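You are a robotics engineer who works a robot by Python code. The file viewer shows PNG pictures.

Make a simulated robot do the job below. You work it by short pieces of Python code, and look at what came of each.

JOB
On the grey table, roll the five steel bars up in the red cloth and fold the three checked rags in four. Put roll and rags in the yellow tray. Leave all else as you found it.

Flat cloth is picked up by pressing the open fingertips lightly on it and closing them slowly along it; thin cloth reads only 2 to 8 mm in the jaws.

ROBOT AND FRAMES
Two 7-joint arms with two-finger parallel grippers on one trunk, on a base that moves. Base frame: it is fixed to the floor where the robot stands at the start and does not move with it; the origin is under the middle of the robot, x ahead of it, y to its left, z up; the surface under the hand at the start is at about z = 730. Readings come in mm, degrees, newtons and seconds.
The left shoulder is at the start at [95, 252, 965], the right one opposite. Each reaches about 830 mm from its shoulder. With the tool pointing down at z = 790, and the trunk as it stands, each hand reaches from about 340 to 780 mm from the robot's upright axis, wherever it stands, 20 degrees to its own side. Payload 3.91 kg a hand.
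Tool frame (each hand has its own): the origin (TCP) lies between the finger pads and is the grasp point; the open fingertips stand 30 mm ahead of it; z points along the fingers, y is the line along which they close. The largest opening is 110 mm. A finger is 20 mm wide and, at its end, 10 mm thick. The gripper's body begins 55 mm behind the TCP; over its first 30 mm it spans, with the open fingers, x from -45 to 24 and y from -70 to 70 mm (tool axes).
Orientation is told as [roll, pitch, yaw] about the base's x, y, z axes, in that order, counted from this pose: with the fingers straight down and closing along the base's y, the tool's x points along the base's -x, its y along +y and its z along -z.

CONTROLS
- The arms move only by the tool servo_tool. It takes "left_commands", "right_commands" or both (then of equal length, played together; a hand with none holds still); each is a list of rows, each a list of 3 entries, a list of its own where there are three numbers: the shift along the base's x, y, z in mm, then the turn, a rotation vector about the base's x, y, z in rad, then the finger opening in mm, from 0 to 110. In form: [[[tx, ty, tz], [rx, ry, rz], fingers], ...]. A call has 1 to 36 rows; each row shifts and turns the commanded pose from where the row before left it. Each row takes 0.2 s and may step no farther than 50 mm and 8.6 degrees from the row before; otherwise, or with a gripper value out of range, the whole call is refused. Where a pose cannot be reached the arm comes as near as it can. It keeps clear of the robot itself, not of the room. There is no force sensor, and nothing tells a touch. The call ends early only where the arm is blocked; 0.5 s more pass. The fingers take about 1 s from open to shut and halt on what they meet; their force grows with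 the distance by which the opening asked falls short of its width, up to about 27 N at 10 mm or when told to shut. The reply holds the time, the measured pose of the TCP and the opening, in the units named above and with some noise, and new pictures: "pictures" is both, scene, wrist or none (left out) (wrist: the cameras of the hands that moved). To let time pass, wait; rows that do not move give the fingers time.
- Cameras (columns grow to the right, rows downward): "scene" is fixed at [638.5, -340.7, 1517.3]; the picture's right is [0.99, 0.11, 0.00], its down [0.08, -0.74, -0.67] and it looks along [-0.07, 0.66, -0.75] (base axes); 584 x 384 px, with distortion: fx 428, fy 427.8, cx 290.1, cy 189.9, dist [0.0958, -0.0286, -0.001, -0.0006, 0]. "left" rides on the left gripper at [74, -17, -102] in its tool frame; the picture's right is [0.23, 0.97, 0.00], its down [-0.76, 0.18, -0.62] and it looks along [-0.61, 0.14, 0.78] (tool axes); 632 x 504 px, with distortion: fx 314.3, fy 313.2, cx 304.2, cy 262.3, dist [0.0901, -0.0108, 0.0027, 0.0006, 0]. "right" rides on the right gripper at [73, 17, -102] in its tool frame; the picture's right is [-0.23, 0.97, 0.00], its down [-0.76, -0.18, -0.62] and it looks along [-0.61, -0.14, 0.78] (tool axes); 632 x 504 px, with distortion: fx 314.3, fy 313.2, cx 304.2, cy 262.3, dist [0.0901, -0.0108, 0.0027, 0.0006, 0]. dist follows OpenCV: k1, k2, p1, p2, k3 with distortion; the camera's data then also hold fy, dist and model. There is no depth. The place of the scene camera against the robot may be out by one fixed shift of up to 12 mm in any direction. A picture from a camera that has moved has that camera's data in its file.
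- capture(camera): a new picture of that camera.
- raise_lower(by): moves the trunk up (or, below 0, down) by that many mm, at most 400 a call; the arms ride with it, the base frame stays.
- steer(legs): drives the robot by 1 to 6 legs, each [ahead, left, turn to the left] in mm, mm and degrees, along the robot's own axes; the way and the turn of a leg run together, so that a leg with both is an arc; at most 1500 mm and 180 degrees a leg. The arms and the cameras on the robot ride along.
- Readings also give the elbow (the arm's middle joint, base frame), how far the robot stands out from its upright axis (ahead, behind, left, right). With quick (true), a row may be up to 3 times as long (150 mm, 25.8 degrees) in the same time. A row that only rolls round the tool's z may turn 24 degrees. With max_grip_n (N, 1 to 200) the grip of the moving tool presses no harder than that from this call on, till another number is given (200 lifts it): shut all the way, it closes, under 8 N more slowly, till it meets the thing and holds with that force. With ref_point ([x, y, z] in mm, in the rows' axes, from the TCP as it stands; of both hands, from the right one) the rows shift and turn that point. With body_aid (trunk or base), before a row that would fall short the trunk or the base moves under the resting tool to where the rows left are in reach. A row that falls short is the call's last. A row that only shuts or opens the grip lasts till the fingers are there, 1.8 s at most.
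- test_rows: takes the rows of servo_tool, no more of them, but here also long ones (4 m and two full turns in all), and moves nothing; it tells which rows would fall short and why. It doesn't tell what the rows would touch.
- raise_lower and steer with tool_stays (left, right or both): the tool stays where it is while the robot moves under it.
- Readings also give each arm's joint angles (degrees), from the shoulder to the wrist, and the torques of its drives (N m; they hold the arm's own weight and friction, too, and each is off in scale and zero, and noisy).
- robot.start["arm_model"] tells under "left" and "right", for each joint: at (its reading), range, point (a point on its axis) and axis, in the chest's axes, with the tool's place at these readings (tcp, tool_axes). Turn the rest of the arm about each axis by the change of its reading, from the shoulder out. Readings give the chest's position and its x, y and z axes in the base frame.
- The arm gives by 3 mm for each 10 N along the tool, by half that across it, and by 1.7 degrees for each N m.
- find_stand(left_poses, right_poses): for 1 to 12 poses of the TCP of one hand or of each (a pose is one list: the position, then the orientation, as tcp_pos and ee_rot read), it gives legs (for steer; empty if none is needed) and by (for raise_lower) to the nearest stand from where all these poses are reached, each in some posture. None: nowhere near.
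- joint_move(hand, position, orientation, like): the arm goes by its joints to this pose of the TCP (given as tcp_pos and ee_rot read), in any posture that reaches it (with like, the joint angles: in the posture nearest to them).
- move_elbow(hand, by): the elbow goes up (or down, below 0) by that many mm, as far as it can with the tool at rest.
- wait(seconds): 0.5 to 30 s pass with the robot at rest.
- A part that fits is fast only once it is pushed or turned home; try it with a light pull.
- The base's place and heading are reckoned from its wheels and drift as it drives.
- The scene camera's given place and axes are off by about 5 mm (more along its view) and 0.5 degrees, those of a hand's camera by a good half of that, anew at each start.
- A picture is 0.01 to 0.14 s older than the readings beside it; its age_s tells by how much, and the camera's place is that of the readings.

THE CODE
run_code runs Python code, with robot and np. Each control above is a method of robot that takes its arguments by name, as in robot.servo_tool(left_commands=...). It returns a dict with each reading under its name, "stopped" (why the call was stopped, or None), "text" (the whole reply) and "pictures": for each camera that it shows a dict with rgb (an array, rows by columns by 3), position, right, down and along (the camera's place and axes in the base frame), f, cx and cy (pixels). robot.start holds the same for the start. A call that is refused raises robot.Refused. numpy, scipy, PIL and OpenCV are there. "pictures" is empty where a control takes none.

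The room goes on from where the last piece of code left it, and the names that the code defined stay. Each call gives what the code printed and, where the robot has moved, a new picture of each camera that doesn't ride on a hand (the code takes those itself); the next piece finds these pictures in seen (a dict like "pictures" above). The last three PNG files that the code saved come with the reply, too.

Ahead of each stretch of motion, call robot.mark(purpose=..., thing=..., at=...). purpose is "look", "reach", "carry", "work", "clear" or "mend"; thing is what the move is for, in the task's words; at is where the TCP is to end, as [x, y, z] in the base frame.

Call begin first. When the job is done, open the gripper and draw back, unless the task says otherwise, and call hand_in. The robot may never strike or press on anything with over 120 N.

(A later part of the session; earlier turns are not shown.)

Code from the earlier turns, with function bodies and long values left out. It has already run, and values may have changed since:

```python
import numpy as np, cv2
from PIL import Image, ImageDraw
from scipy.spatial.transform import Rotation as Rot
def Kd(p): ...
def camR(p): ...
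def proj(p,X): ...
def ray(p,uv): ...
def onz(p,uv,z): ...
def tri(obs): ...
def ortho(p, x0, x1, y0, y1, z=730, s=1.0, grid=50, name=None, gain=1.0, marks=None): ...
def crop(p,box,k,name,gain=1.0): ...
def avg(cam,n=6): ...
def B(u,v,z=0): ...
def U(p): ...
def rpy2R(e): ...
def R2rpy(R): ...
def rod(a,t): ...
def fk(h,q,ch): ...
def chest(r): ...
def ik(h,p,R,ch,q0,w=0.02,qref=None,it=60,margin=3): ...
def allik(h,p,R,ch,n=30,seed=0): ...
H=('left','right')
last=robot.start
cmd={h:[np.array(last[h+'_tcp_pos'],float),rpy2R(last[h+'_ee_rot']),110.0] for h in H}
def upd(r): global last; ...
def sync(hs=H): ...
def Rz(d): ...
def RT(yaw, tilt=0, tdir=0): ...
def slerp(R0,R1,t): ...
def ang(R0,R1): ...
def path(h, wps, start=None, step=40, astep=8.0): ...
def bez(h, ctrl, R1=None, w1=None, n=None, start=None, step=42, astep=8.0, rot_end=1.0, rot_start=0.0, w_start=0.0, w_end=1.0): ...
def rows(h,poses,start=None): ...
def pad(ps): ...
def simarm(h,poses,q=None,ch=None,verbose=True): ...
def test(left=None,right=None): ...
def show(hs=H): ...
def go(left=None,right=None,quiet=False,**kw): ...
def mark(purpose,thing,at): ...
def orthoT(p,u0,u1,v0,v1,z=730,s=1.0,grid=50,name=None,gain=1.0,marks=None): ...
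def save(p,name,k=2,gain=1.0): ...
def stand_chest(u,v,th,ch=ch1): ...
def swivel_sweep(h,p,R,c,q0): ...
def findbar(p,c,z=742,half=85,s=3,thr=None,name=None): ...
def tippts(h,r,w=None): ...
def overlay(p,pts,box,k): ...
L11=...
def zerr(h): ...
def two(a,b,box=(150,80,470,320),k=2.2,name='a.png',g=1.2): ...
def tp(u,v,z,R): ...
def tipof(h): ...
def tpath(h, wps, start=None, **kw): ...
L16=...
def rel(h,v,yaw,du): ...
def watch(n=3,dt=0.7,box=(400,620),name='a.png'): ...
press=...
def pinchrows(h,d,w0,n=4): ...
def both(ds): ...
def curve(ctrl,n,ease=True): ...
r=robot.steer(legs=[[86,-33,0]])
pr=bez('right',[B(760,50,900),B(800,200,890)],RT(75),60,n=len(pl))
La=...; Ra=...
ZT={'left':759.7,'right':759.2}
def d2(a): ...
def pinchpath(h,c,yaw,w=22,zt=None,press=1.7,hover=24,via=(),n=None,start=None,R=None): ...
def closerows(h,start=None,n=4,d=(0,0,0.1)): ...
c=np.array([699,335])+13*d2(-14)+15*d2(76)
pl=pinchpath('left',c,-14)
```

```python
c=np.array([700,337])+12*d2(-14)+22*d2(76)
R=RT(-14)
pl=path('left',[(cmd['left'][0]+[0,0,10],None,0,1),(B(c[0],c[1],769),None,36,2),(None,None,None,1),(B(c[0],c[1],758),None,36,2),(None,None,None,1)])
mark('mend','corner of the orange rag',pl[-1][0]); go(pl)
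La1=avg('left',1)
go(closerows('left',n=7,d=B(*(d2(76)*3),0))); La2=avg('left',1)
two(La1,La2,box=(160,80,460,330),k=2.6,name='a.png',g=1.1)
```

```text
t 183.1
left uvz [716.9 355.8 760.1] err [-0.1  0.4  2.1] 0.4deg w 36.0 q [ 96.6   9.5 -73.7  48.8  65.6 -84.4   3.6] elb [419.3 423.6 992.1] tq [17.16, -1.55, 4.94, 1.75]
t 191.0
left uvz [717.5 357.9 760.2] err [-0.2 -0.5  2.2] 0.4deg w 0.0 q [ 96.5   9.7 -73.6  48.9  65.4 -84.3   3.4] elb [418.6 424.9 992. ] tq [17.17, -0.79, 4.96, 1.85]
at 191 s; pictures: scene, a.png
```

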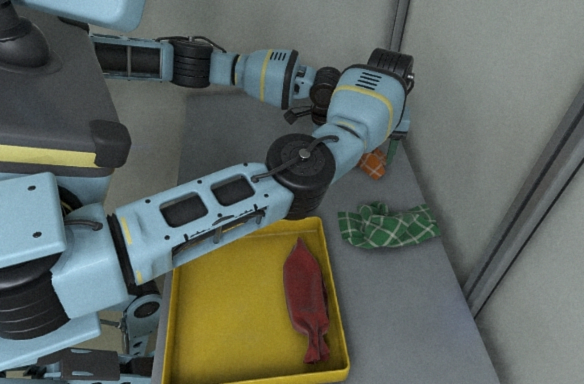

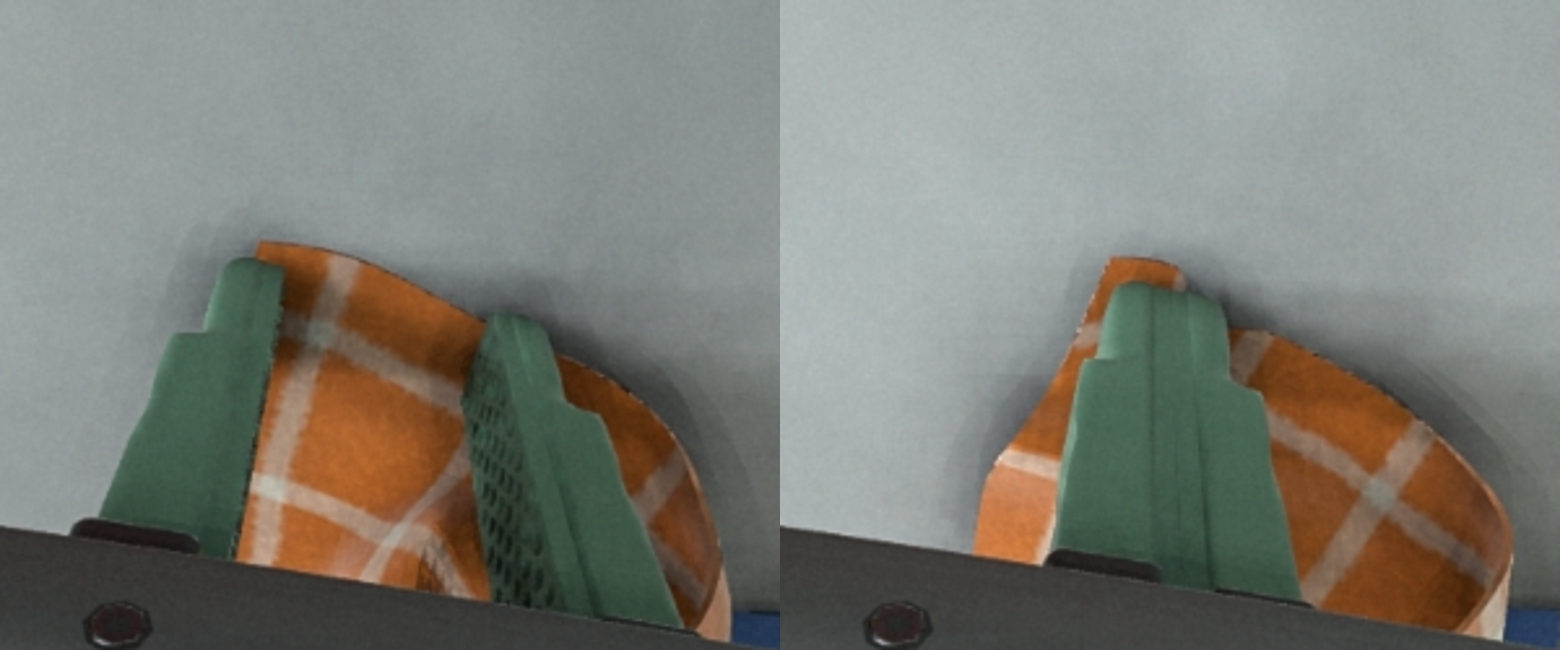

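```python
go(path('left',[(cmd['left'][0]+B(-8,2,18),None,0,2)])); La3=avg('left',1); Ra3=avg('right',1)
two(La3,Ra3,box=(160,80,500,330),k=2.3,name='a.png',g=1.1)
```

```text
t 191.8
left uvz [708.5 360.1 775.9] err [-1.1 -0.2 -0.1] 0.4deg w 0.0 q [ 96.7  12.7 -73.   55.2  65.6 -86.8   6.1] elb [411.6 441.6 994.1] tq [19.37, -0.93, 6.67, 2.57]
at 192 s; pictures: scene, a.png
```

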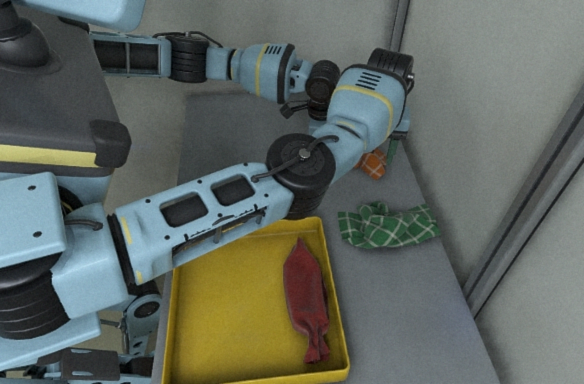

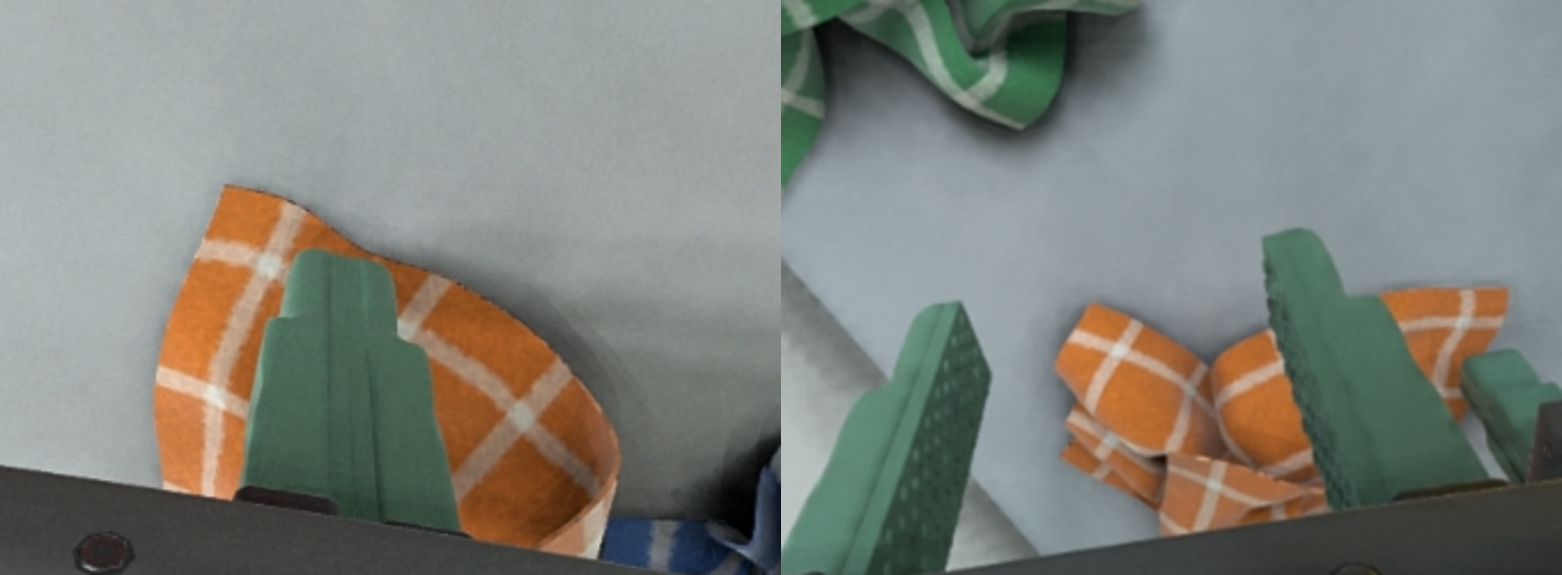

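```python
for z in (730,735): print(U(onz(La3,[(257.8,160.9),(228,245),(345,198)],z)), U(onz(Ra3,[(160+(1507-782)/2.3,80+289/2.3)],z)))
orthoT(La3,670,790,300,410,z=731,s=7,grid=10,name='a.png')
```

```text
[[688.5 338.6 730. ]
 [737.5 315.8 730. ]
 [708.8 381.5 730. ]] [695.1 332.  730. ]
[[686.6 339.4 735. ]
 [734.  317.4 735. ]
 [706.2 380.9 735. ]] [696.4 328.3 735. ]
at 192 s; pictures: a.png
```

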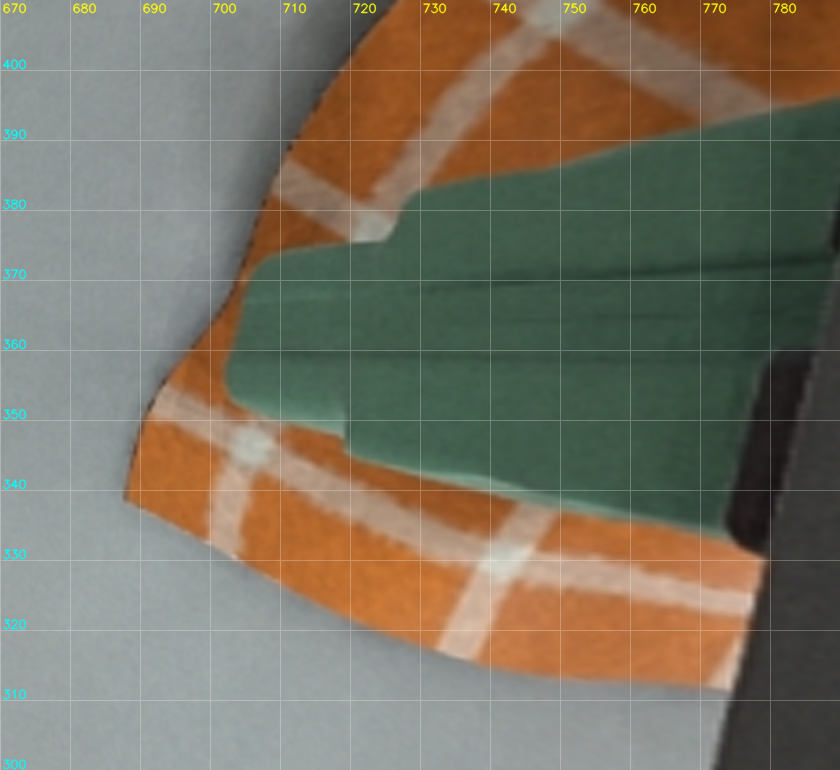

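```python
c=np.array([688,338.6])+13*d2(-27)+6*d2(63)
R=RT(-27,2,63)
pl=tpath('left',[(c[0],c[1],744,R,28,2),(c[0],c[1],744,R,28,1),(c[0],c[1],728.3,R,28,2),(c[0],c[1],728.3,R,28,1)])
go(pl)
La1=avg('left',1)
go(pinchrows('left',B(*(d2(63)*13),0),28,n=5)); La2=avg('left',1)
two(La1,La2,box=(160,80,460,330),k=2.6,name='a.png',g=1.1)
```

```text
t 193.2
left uvz [701.7 337.2 759.5] err [-0.2  0.1  1.2] 0.3deg w 28.2 q [ 95.3  11.8 -75.2  58.1  63.7 -85.7  -2.2] elb [411.2 434.4 985.2] tq [17.29, -0.72, 5.97, 2.61]
t 194.7
left uvz [707.6 348.  760. ] err [-0.2 -0.7  1.7] 0.2deg w 0.0 q [ 95.7  11.6 -74.8  55.6  63.7 -85.   -4.4] elb [412.1 434.2 987.7] tq [16.95, -1.16, 5.44, 1.46]
at 195 s; pictures: scene, a.png
```

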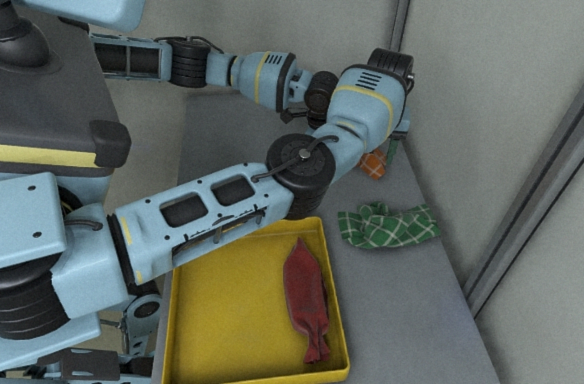

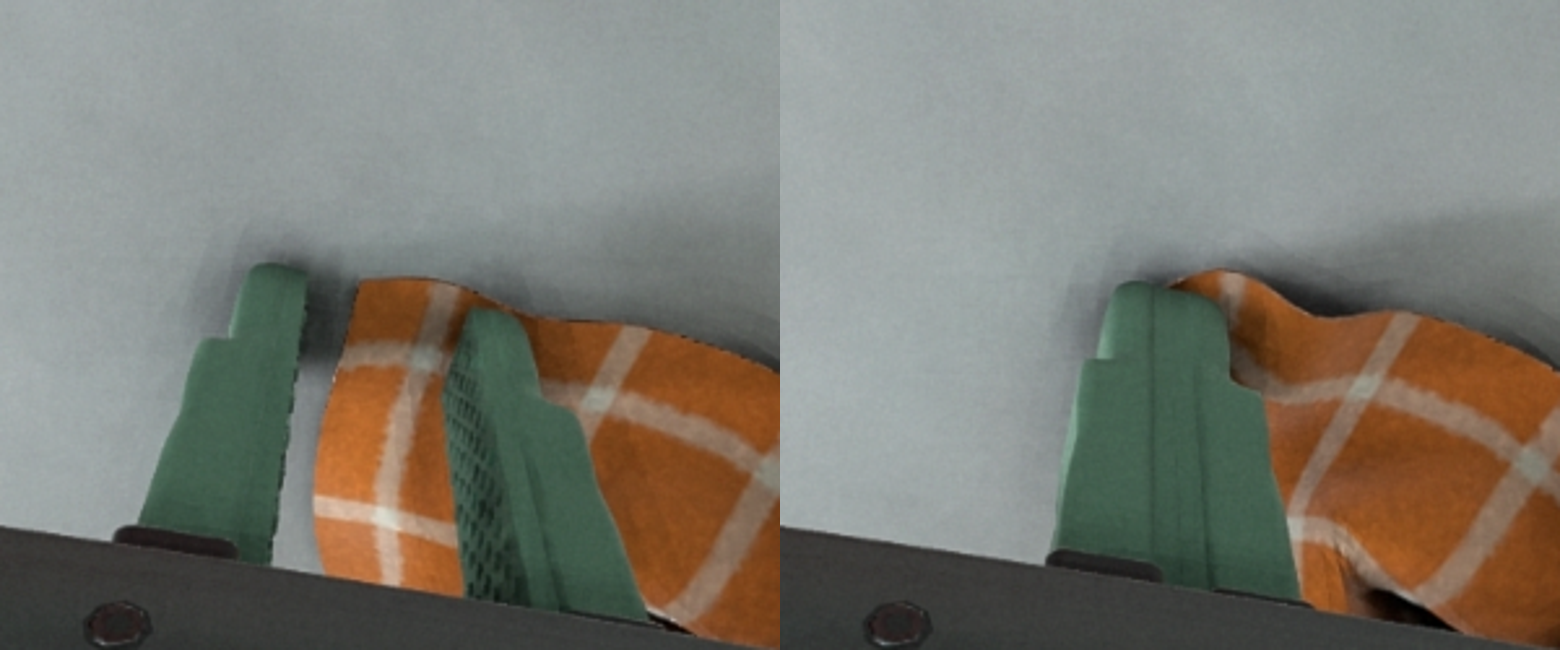

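```python
go(path('left',[(cmd['left'][0]+B(0,0,14),None,0,1),(B(712,362,790),RT(-35),54,3)])); La3=avg('left',1)
orthoT(La3,660,800,300,430,z=731,s=6,grid=10,name='a.png'); crop(La3,(160,80,460,330),3,'b.png')
```

```text
t 196.0
left uvz [711.9 362.3 790.1] err [-0.1  0.3  0.1] 0.1deg w 54.6 q [ 98.3  12.8 -73.1  54.9  66.9 -87.9 -15. ] elb [ 414.6  441.9 1003.1] tq [19.35, -1.47, 6.5, 2.53]
at 196 s; pictures: scene, a.png, b.png
```

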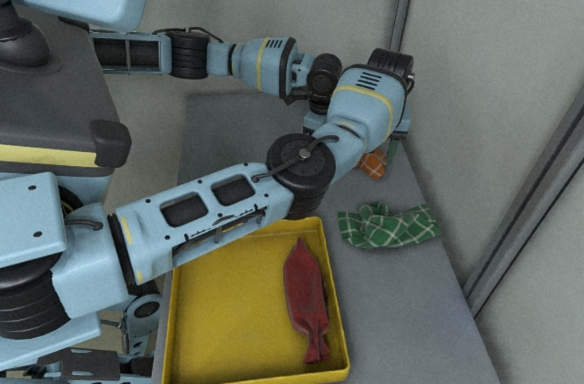

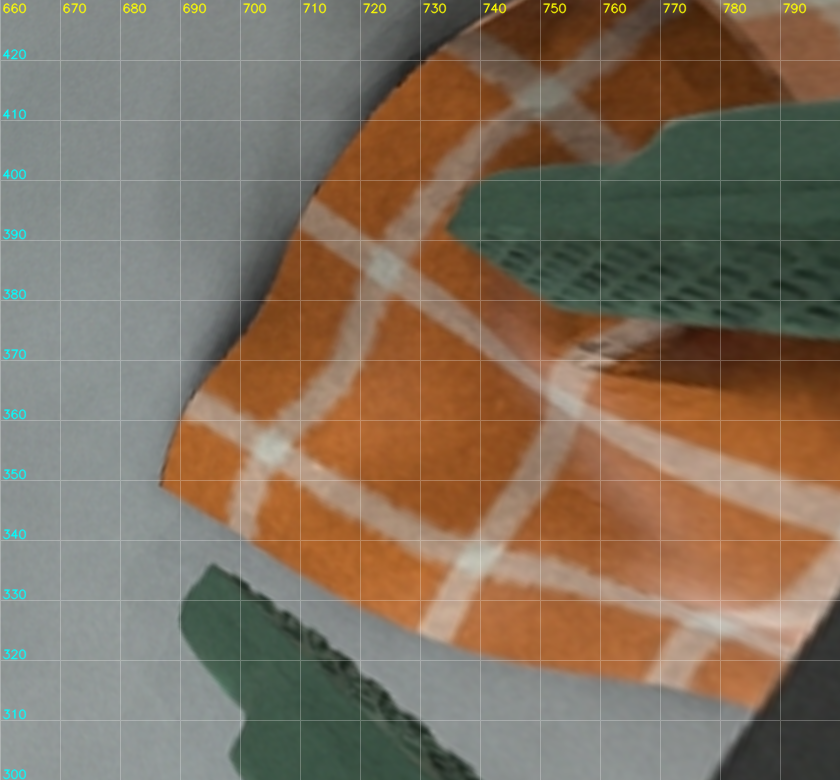

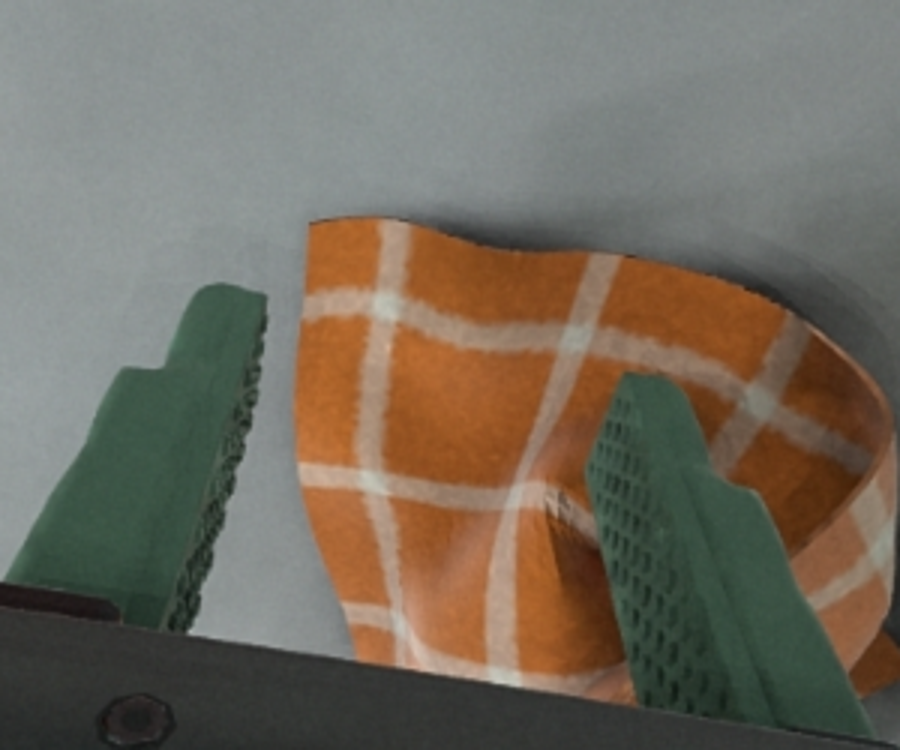

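```python
c=np.array([687,349])+14*d2(-31)+28*d2(59)
R=RT(-31)
pl=tpath('left',[(c[0],c[1],748,R,48,1),(c[0],c[1],748,R,48,1),(c[0],c[1],728.2,R,48,2),(c[0],c[1],728.2,R,48,1)])
go(pl)
La1=avg('left',1)
go(pinchrows('left',B(*(d2(59)*-12),0),48,n=8)); La2=avg('left',1)
two(La1,La2,box=(160,80,460,330),k=2.6,name='a.png',g=1.1)
```

```text
t 197.2
left uvz [713.3 365.5 760. ] err [-0.1 -0.3  1.8] 0.2deg w 47.4 q [ 96.9  11.4 -75.   50.5  67.  -83.9 -13. ] elb [415.2 433.7 994.1] tq [17.17, -1.34, 5.33, 1.6]
t 199.4
left uvz [707.3 354.8 760.2] err [ 0.  -0.7  2. ] 0.2deg w 2.7 q [ 96.3  12.1 -75.2  54.2  66.3 -84.6 -10.1] elb [411.8 437.3 990. ] tq [16.23, -0.86, 5.42, 2.24]
at 199 s; pictures: scene, a.png
```

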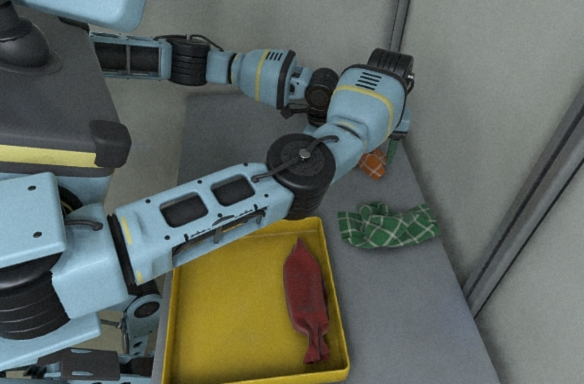

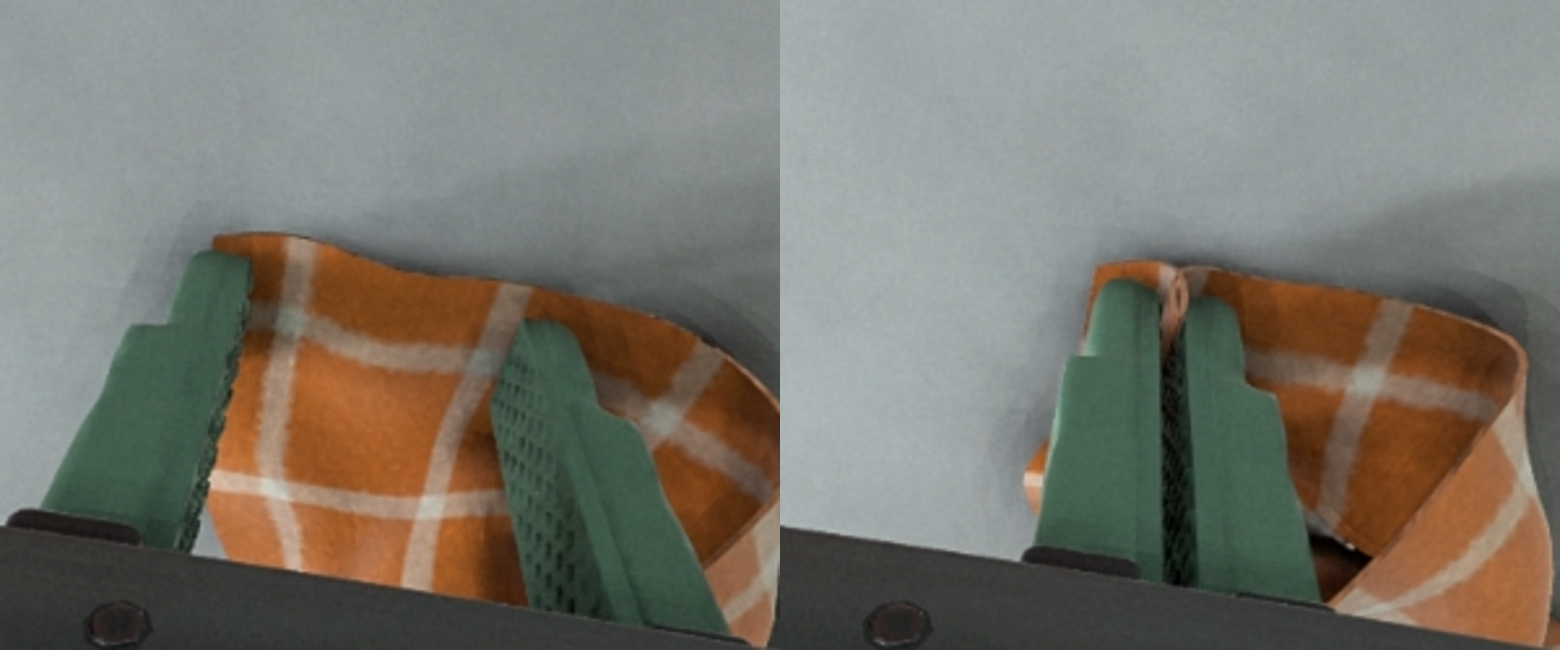

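```python
p0=U(cmd['left'][0])
pl=bez('left',[B(p0[0]-15,p0[1]+3,800),B(480,350,800)],RT(-31),step=28)
pr=path('right',[(B(690,200,890),RT(90),60,len(pl))])
if test(pl,pr):
    mark('work','orange rag',pl[-1][0]); go(pl,pr)
    La=avg('left',1);Ra=avg('right',1); S=avg('scene',3)
    two(La,Ra,box=(0,0,632,350),k=1.25,name='a.png',g=1.1)
    orthoT(Ra,480,860,180,480,z=733,s=3,grid=20,name='b.png',gain=1.1); crop(S,(180,70,400,220),5,'c.png',1.3)
```

```text
sim left q end [ 86.1  45.7 -74.1 120.6  66.4 -94.   20.4] elbow end [266.7 572.9 980.9] max v 573 min z 981 err 0.0
 sim right q end [107.5  10.2 -77.8  75.3  76.4 -96.7  -7.5] elbow end [ 621.3  -99.5 1051.1] max v -51 min z 1051 err 0.0
 test 9 rows: every row is in reach
t 201.6
left uvz [478.6 349.8 799.8] err [-1.4 -0.2 -0.2] 0.2deg w 2.7 q [ 86.8  45.9 -75.  120.8  66.7 -93.5  20.9] elb [267.5 573.8 983. ] tq [13.01, 1.37, 8.17, 2.33]
right uvz [689.9 199.3 890.3] err [-0.1 -0.7  0.3] 0.4deg w 60.0 q [107.7  10.4 -78.1  75.7  76.5 -96.6  -7. ] elb [ 622.2 -100.9 1052.1] tq [27.44, -0.65, 8.69, 1.68]
at 202 s; pictures: scene, a.png, b.png, c.png
```

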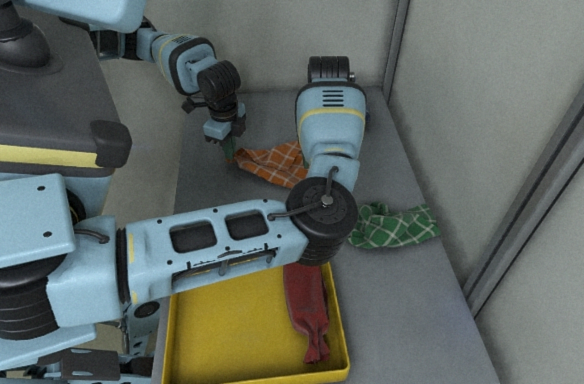

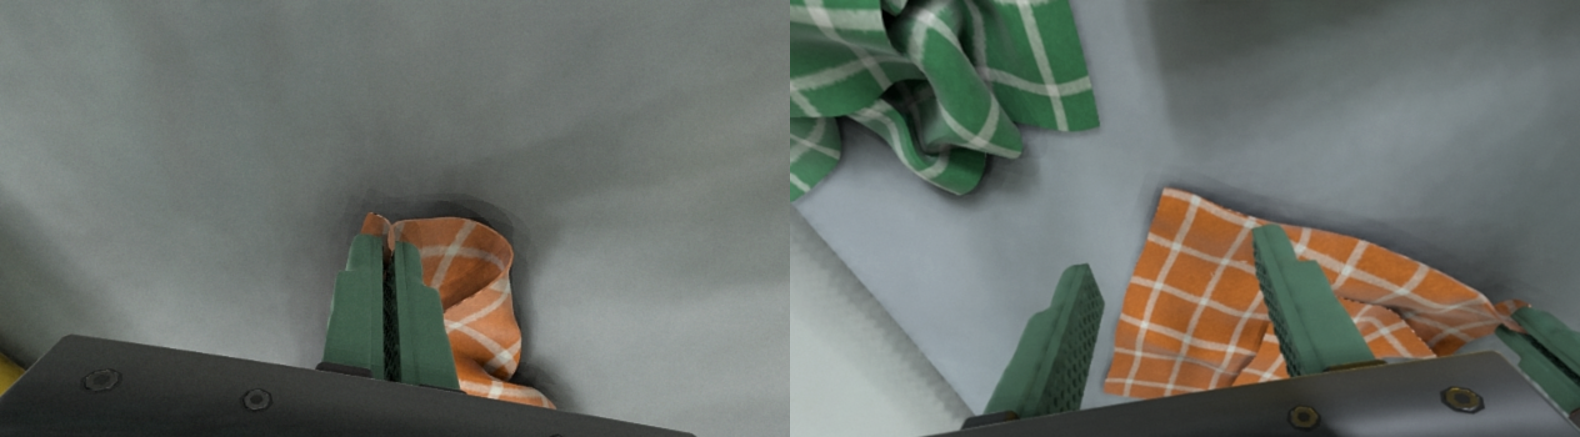

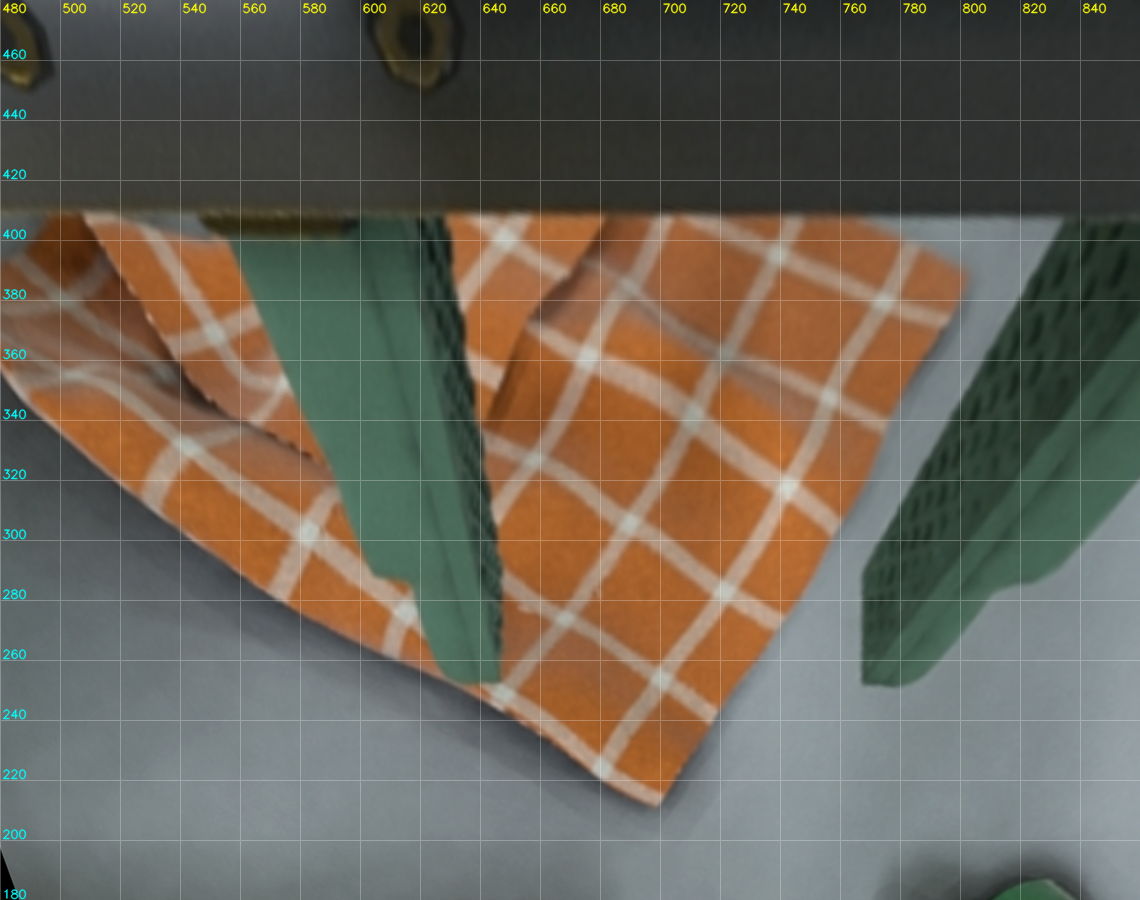

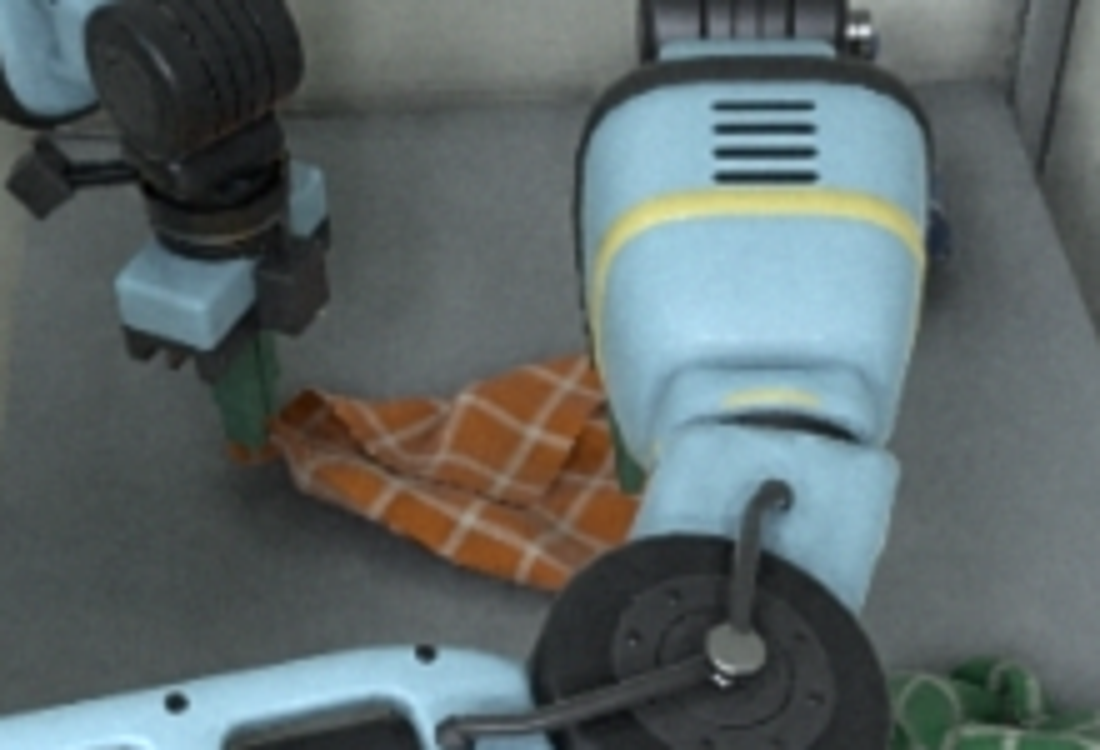

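```python
pr=bez('right',[B(696,228,830),B(696,229,795)],RT(148),48)
if test(None,pr):
    mark('reach','second corner of the orange rag',B(696,229,758)); go(None,pr)
    Ra1=avg('right',1)
    orthoT(Ra1,630,770,170,300,z=731,s=6,grid=10,name='a.png'); crop(Ra1,(160,60,460,330),3,'b.png')
```

```text
sim right q end [102.9   3.3 -86.2  61.4  74.6 -84.8 -70.4] elbow end [ 602.5  -62.9 1020.6] max v -63 min z 1021 err 0.0
 test 8 rows: every row is in reach
t 204.0
right uvz [696.2 228.9 794.6] err [ 0.2 -0.1 -0.4] 0.1deg w 48.0 q [103.1   3.2 -86.3  61.3  74.6 -84.9 -70.4] elb [ 602.4  -62.1 1020. ] tq [28.42, -1.8, 7.9, 2.13]
at 204 s; pictures: scene, a.png, b.png
```

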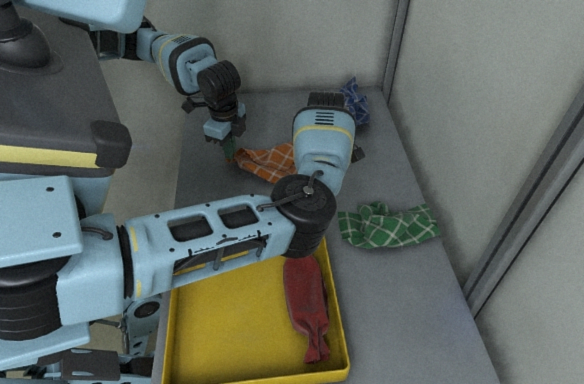

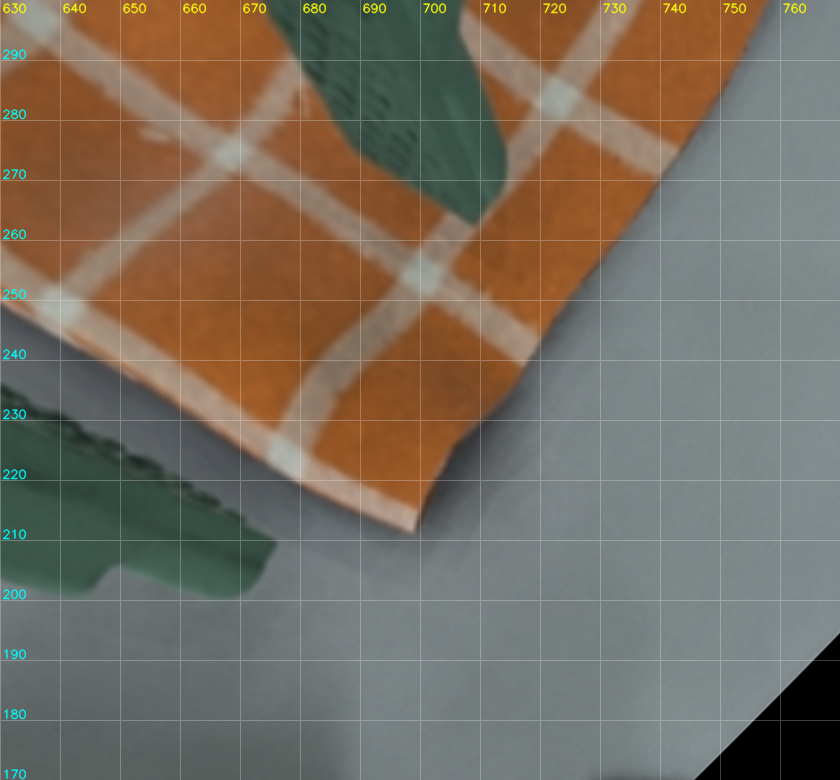

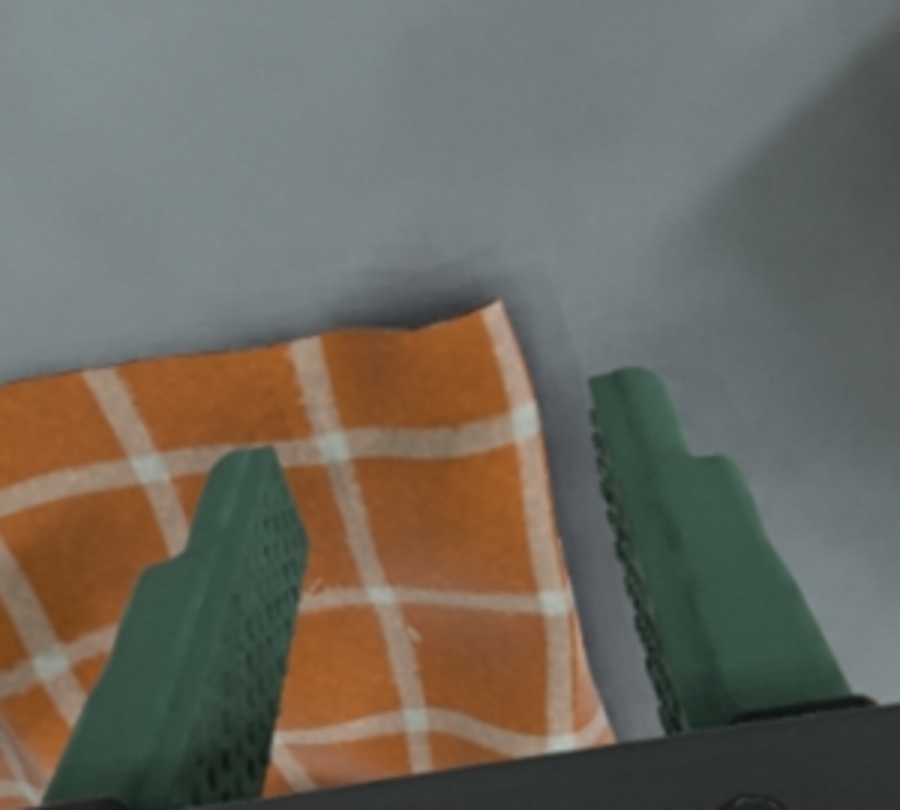

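```python
c=np.array([699,211.5])+14*d2(149)+18*d2(59)
R=RT(149)
pr=tpath('right',[(c[0],c[1],750,R,48,1),(c[0],c[1],750,R,48,1),(c[0],c[1],727.6,R,48,2),(c[0],c[1],727.6,R,48,1)])
go(None,pr); press(['right'])
Ra1=avg('right',1)
go(None,pinchrows('right',B(*(d2(59)*12),0),48,n=8)); Ra2=avg('right',1)
two(Ra1,Ra2,box=(160,80,460,330),k=2.6,name='a.png',g=1.2)
```

```text
t 205.2
right uvz [695.8 233.8 759.8] err [-0.5 -0.3  2.2] 0.1deg w 48.0 q [100.    0.9 -87.2  56.1  72.6 -81.5 -73.5] elb [ 592.2  -52.  1003. ] tq [23.88, -1.73, 6.11, 2.0]
t 207.2
right uvz [701.7 244.9 760.3] err [-0.7  0.4  2.7] 0.3deg w 8.7 q [100.2  -2.  -86.6  50.7  72.9 -81.1 -76.3] elb [ 585.1  -36.4 1005. ] tq [24.12, -1.77, 5.11, 0.74]
at 207 s; pictures: scene, a.png
```

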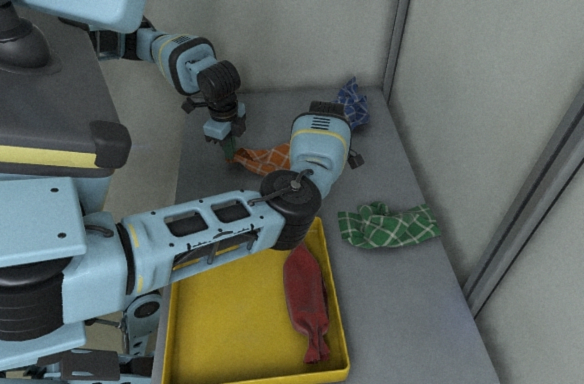

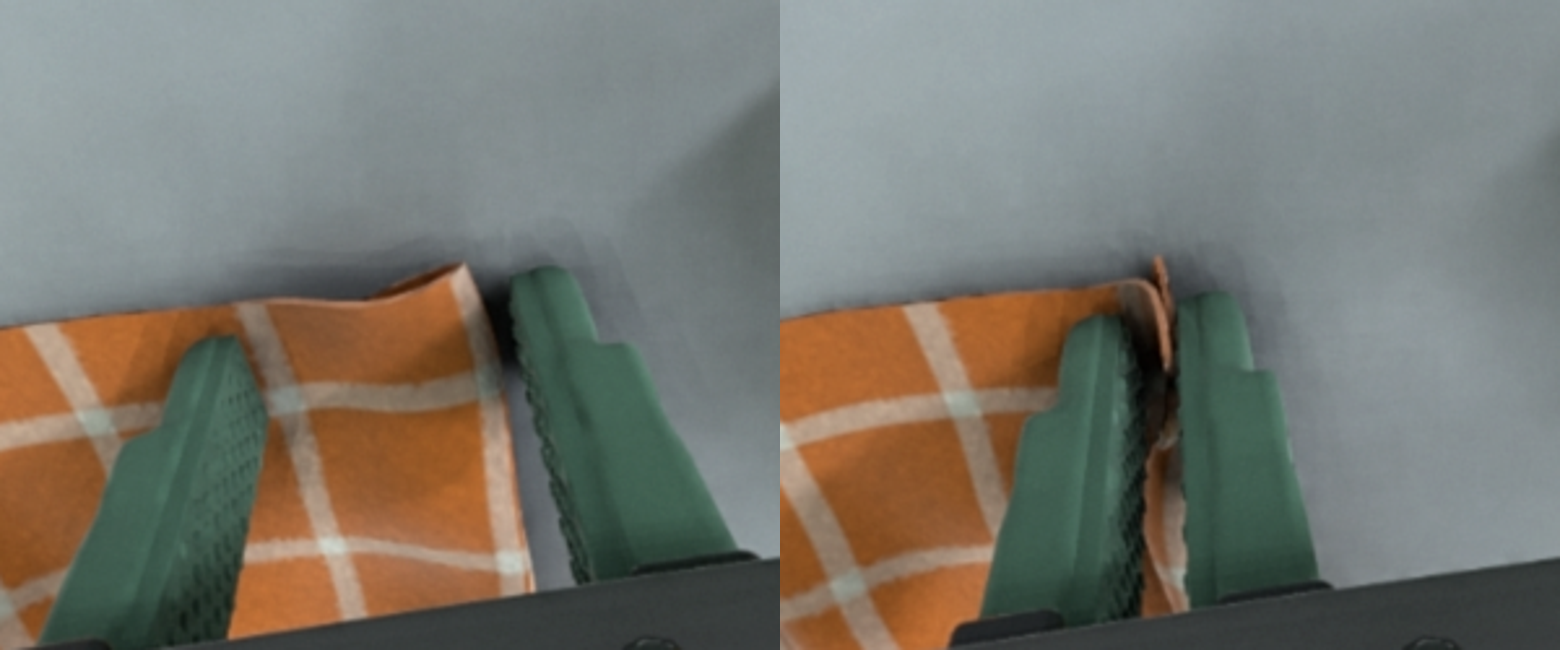

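```python
OFF=np.array([7.,-8,0])
def pair(cu,cv,z,phi,D,tilt=0,tdir=None,wl=0,wr=0,dyaw=(0,0)):
    e=np.r_[d2(phi),0]; c=np.array([cu,cv,z],float); tdir=phi-90 if tdir is None else tdir
    RL=RT(phi-180+dyaw[0],tilt,tdir); RR=RT(phi+dyaw[1],tilt,tdir)
    a=c+e*D/2; b=c-e*D/2+OFF
    return (tp(*a,RL),RL,wl),(tp(*b,RR),RR,wr)
def pairnow():
    a=tipof('left'); b=tipof('right')-OFF; d=a-b
    return (a+b)/2,np.degrees(np.arctan2(d[1],d[0])),np.hypot(d[0],d[1]),d[2]
def pairpath(keys,**kw):
    L=[];Rr=[]
    for k in keys:
        a,b=pair(*k,**kw); L.append(a);Rr.append(b)
    return L,Rr
def blend(ps,h,n):
    # take up the difference between the present pose and the path's own start over the first n rows
    p0,R0,w0=ps[0]; dp=cmd[h][0]-p0; dR=Rot.from_matrix(cmd[h][1]@R0.T).as_rotvec(); out=[]
    for i,(p,R,w) in enumerate(ps[1:],1):
        f=max(0,1-i/n); out.append((p+dp*f,Rot.from_rotvec(dR*f).as_matrix()@R,w))
    return out
c,phi,D,dz=pairnow(); print(c,phi,D,dz)
n=13
cs=np.vstack([c,curve([c,(c[0]+10,c[1],860),(640,312,935),(700,315,940)],n)])
f=np.arange(n+1)/n
pl,pr=pairpath([(*cs[i],phi+(90-phi)*f[i],D+(232-D)*f[i]) for i in range(n+1)])
pl=blend(pl,'left',4);pr=blend(pr,'right',4)
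if test(pl,pr):
    mark('work','orange rag',pl[-1][0]); go(pl,pr)
    La=avg('left',1);Ra=avg('right',1); S=avg('scene',3)
    two(La,Ra,box=(0,0,632,350),k=1.25,name='a.png',g=1.1); crop(S,(200,0,420,220),4,'c.png',1.3)
```

```text
[587.7 301.2 748.8] 155.63493824256417 236.5160039525217 42.39999999999998
 sim left q end [ 115.5   21.8  -72.5   60.2   79.  -102.3  -72.7] elbow end [ 403.6  492.4 1100.1] max v 582 min z 988 err 0.0
 sim right q end [ 114.8   10.3  -74.1   72.5   81.4 -103.2   -9.9] elbow end [ 626.1  -99.5 1094.4] max v -51 min z 1008 err 0.1
 test 13 rows: every row is in reach
t 210.4
left uvz [698.4 430.6 970.3] err [-1.6 -0.4  0.3] 0.3deg w 2.7 q [ 116.4   22.3  -74.7   61.    80.6 -101.5  -72. ] elb [ 403.   495.3 1104.9] tq [19.18, -0.86, 7.36, 0.59]
right uvz [707.2 191.6 970.1] err [0.2 0.6 0.1] 0.1deg w 2.7 q [ 115.3   10.5  -75.1   72.7   82.1 -102.5   -9.9] elb [ 626.7  -99.5 1098. ] tq [27.82, -0.04, 8.66, 1.27]
at 211 s; pictures: scene, a.png, c.png
```

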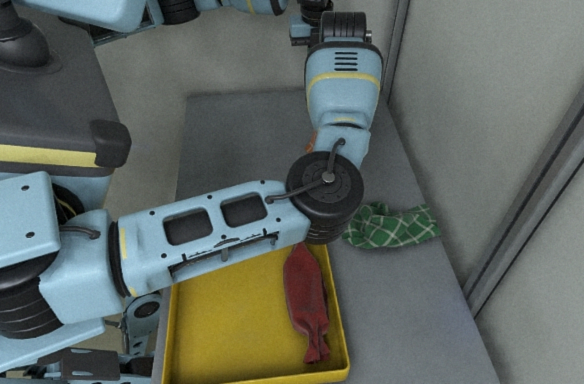

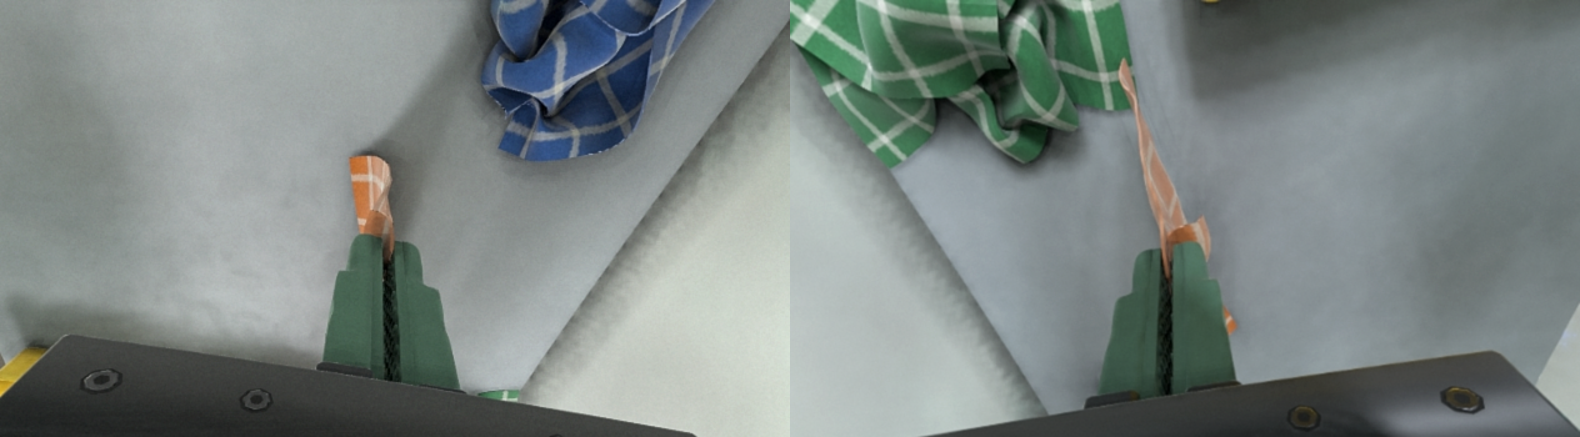

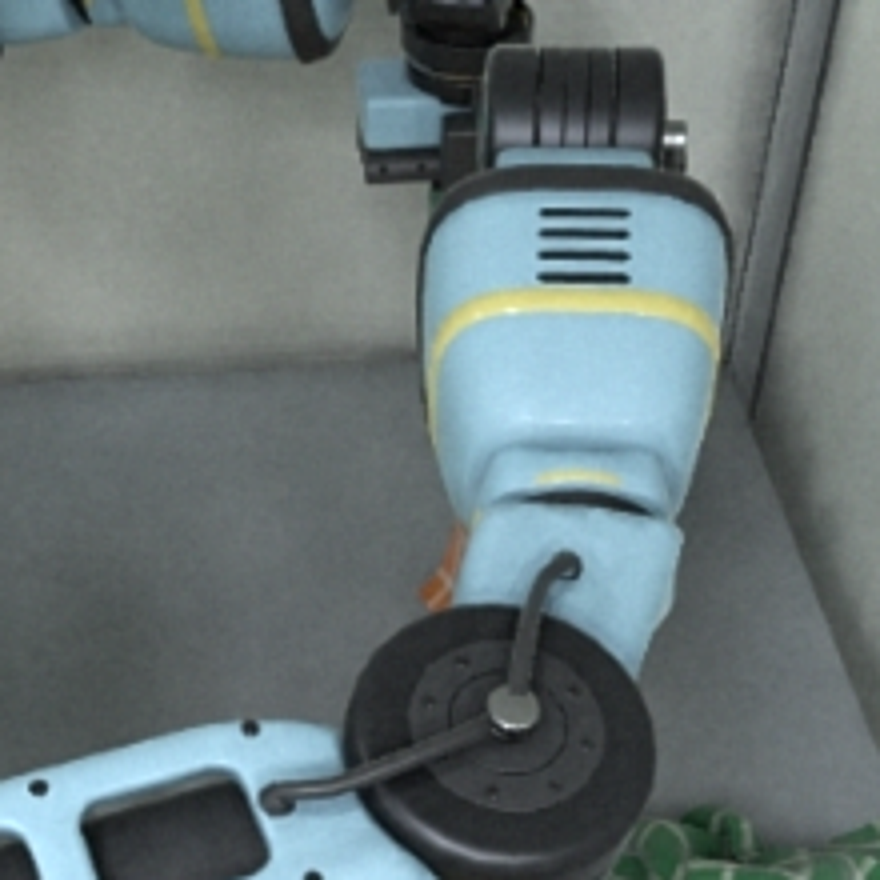

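```python
Lb_=avg('left',1);Rb_=avg('right',1); S=avg('scene',3)
Image.fromarray(np.hstack([np.array(crop(Lb_,(240,90,380,240),5,'tmp.jpg',1.1)),np.array(crop(Rb_,(240,30,390,290),750/260,'tmp.jpg',1.2))[:750],np.array(crop(S,(285,115,335,165),15,'tmp.jpg',1.4))])).save('a.png')
X,e=tri([(Lb_,(281,125)),(Rb_,(357,264))]); print(U(X),e)
X,e=tri([(S,(305,149)),(Rb_,(357,264))]); print(U(X),e)
X,e=tri([(S,(305,149)),(Lb_,(281,125))]); print(U(X),e)
```

```text
[680.  407.8 723.7] [1.435463384870264, 1.4354633848703233]
[681.  445.3 677.4] [1.1481123982655312, 1.1481123982653656]
[677.5 405.1 713.7] [1.012658850676924, 1.0126588506768897]
at 212 s; pictures: a.png
```

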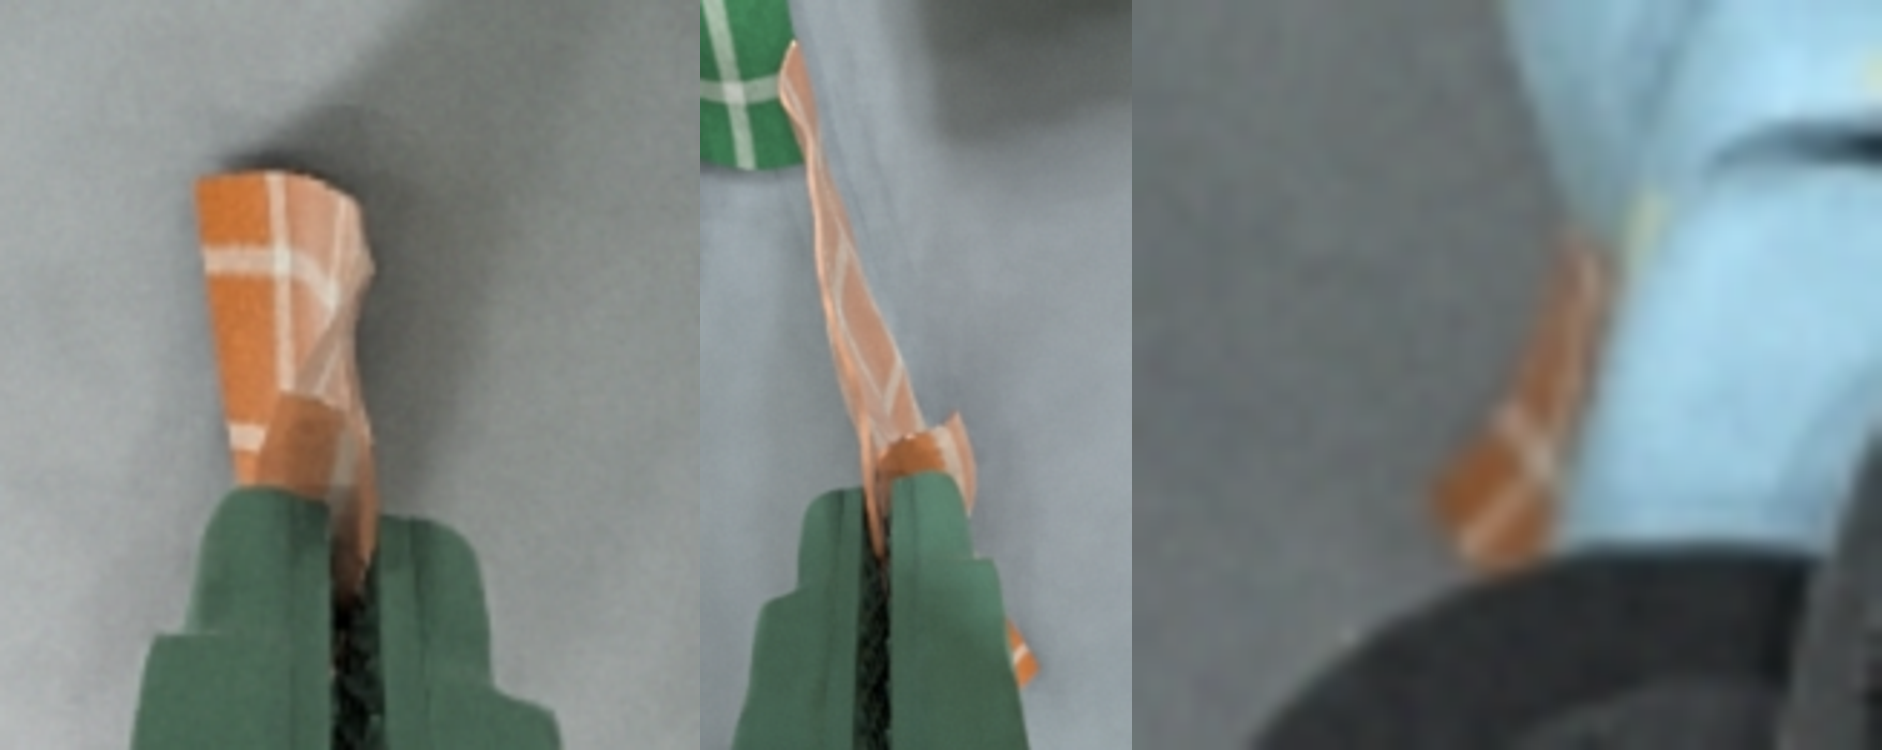

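```python
print([U(onz(Rb_,(272,44),z)) for z in (729,750,780)])
pl,pr=pairpath([(705,315,z,90,234) for z in (965,990,1005)])
if test(pl,pr):
    go(pl,pr)
    Lb_=avg('left',1);Rb_=avg('right',1); S=avg('scene',3)
    Image.fromarray(np.hstack([np.array(crop(Lb_,(240,10,390,270),3,'tmp.jpg',1.1)),np.array(crop(Rb_,(240,10,390,270),3,'tmp.jpg',1.2)),np.array(crop(S,(250,40,380,170),6,'tmp.jpg',1.4))])).save('a.png')
```

```text
[array([725.1, 138.3, 729. ]), array([723., 137., 750.]), array([720.1, 135.2, 780. ])]
 sim left q end [ 122.8   19.   -73.4   54.    82.3 -106.6  -75.1] elbow end [ 411.7  479.3 1141.4] max v 486 min z 1119 err 0.0
 sim right q end [ 121.3    9.   -72.3   68.3   85.4 -107.6  -11.6] elbow end [ 623.9  -91.5 1134.3] max v -92 min z 1112 err 0.0
 test 3 rows: every row is in reach
t 212.8
left uvz [ 703.7  431.1 1034.6] err [-1.3 -0.9 -0.4] 0.3deg w 2.7 q [ 122.1   19.2  -73.3   54.8   81.8 -106.5  -74.6] elb [ 411.1  480.2 1142.1] tq [20.25, -0.92, 6.88, 1.12]
right uvz [ 712.3  190.3 1034.7] err [ 0.3  0.3 -0.3] 0.1deg w 2.7 q [ 123.6    9.7  -77.3   68.3   89.5 -104.3  -11.6] elb [ 623.3  -95.8 1149. ] tq [29.75, 0.12, 8.09, 0.72]
at 213 s; pictures: scene, a.png
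```

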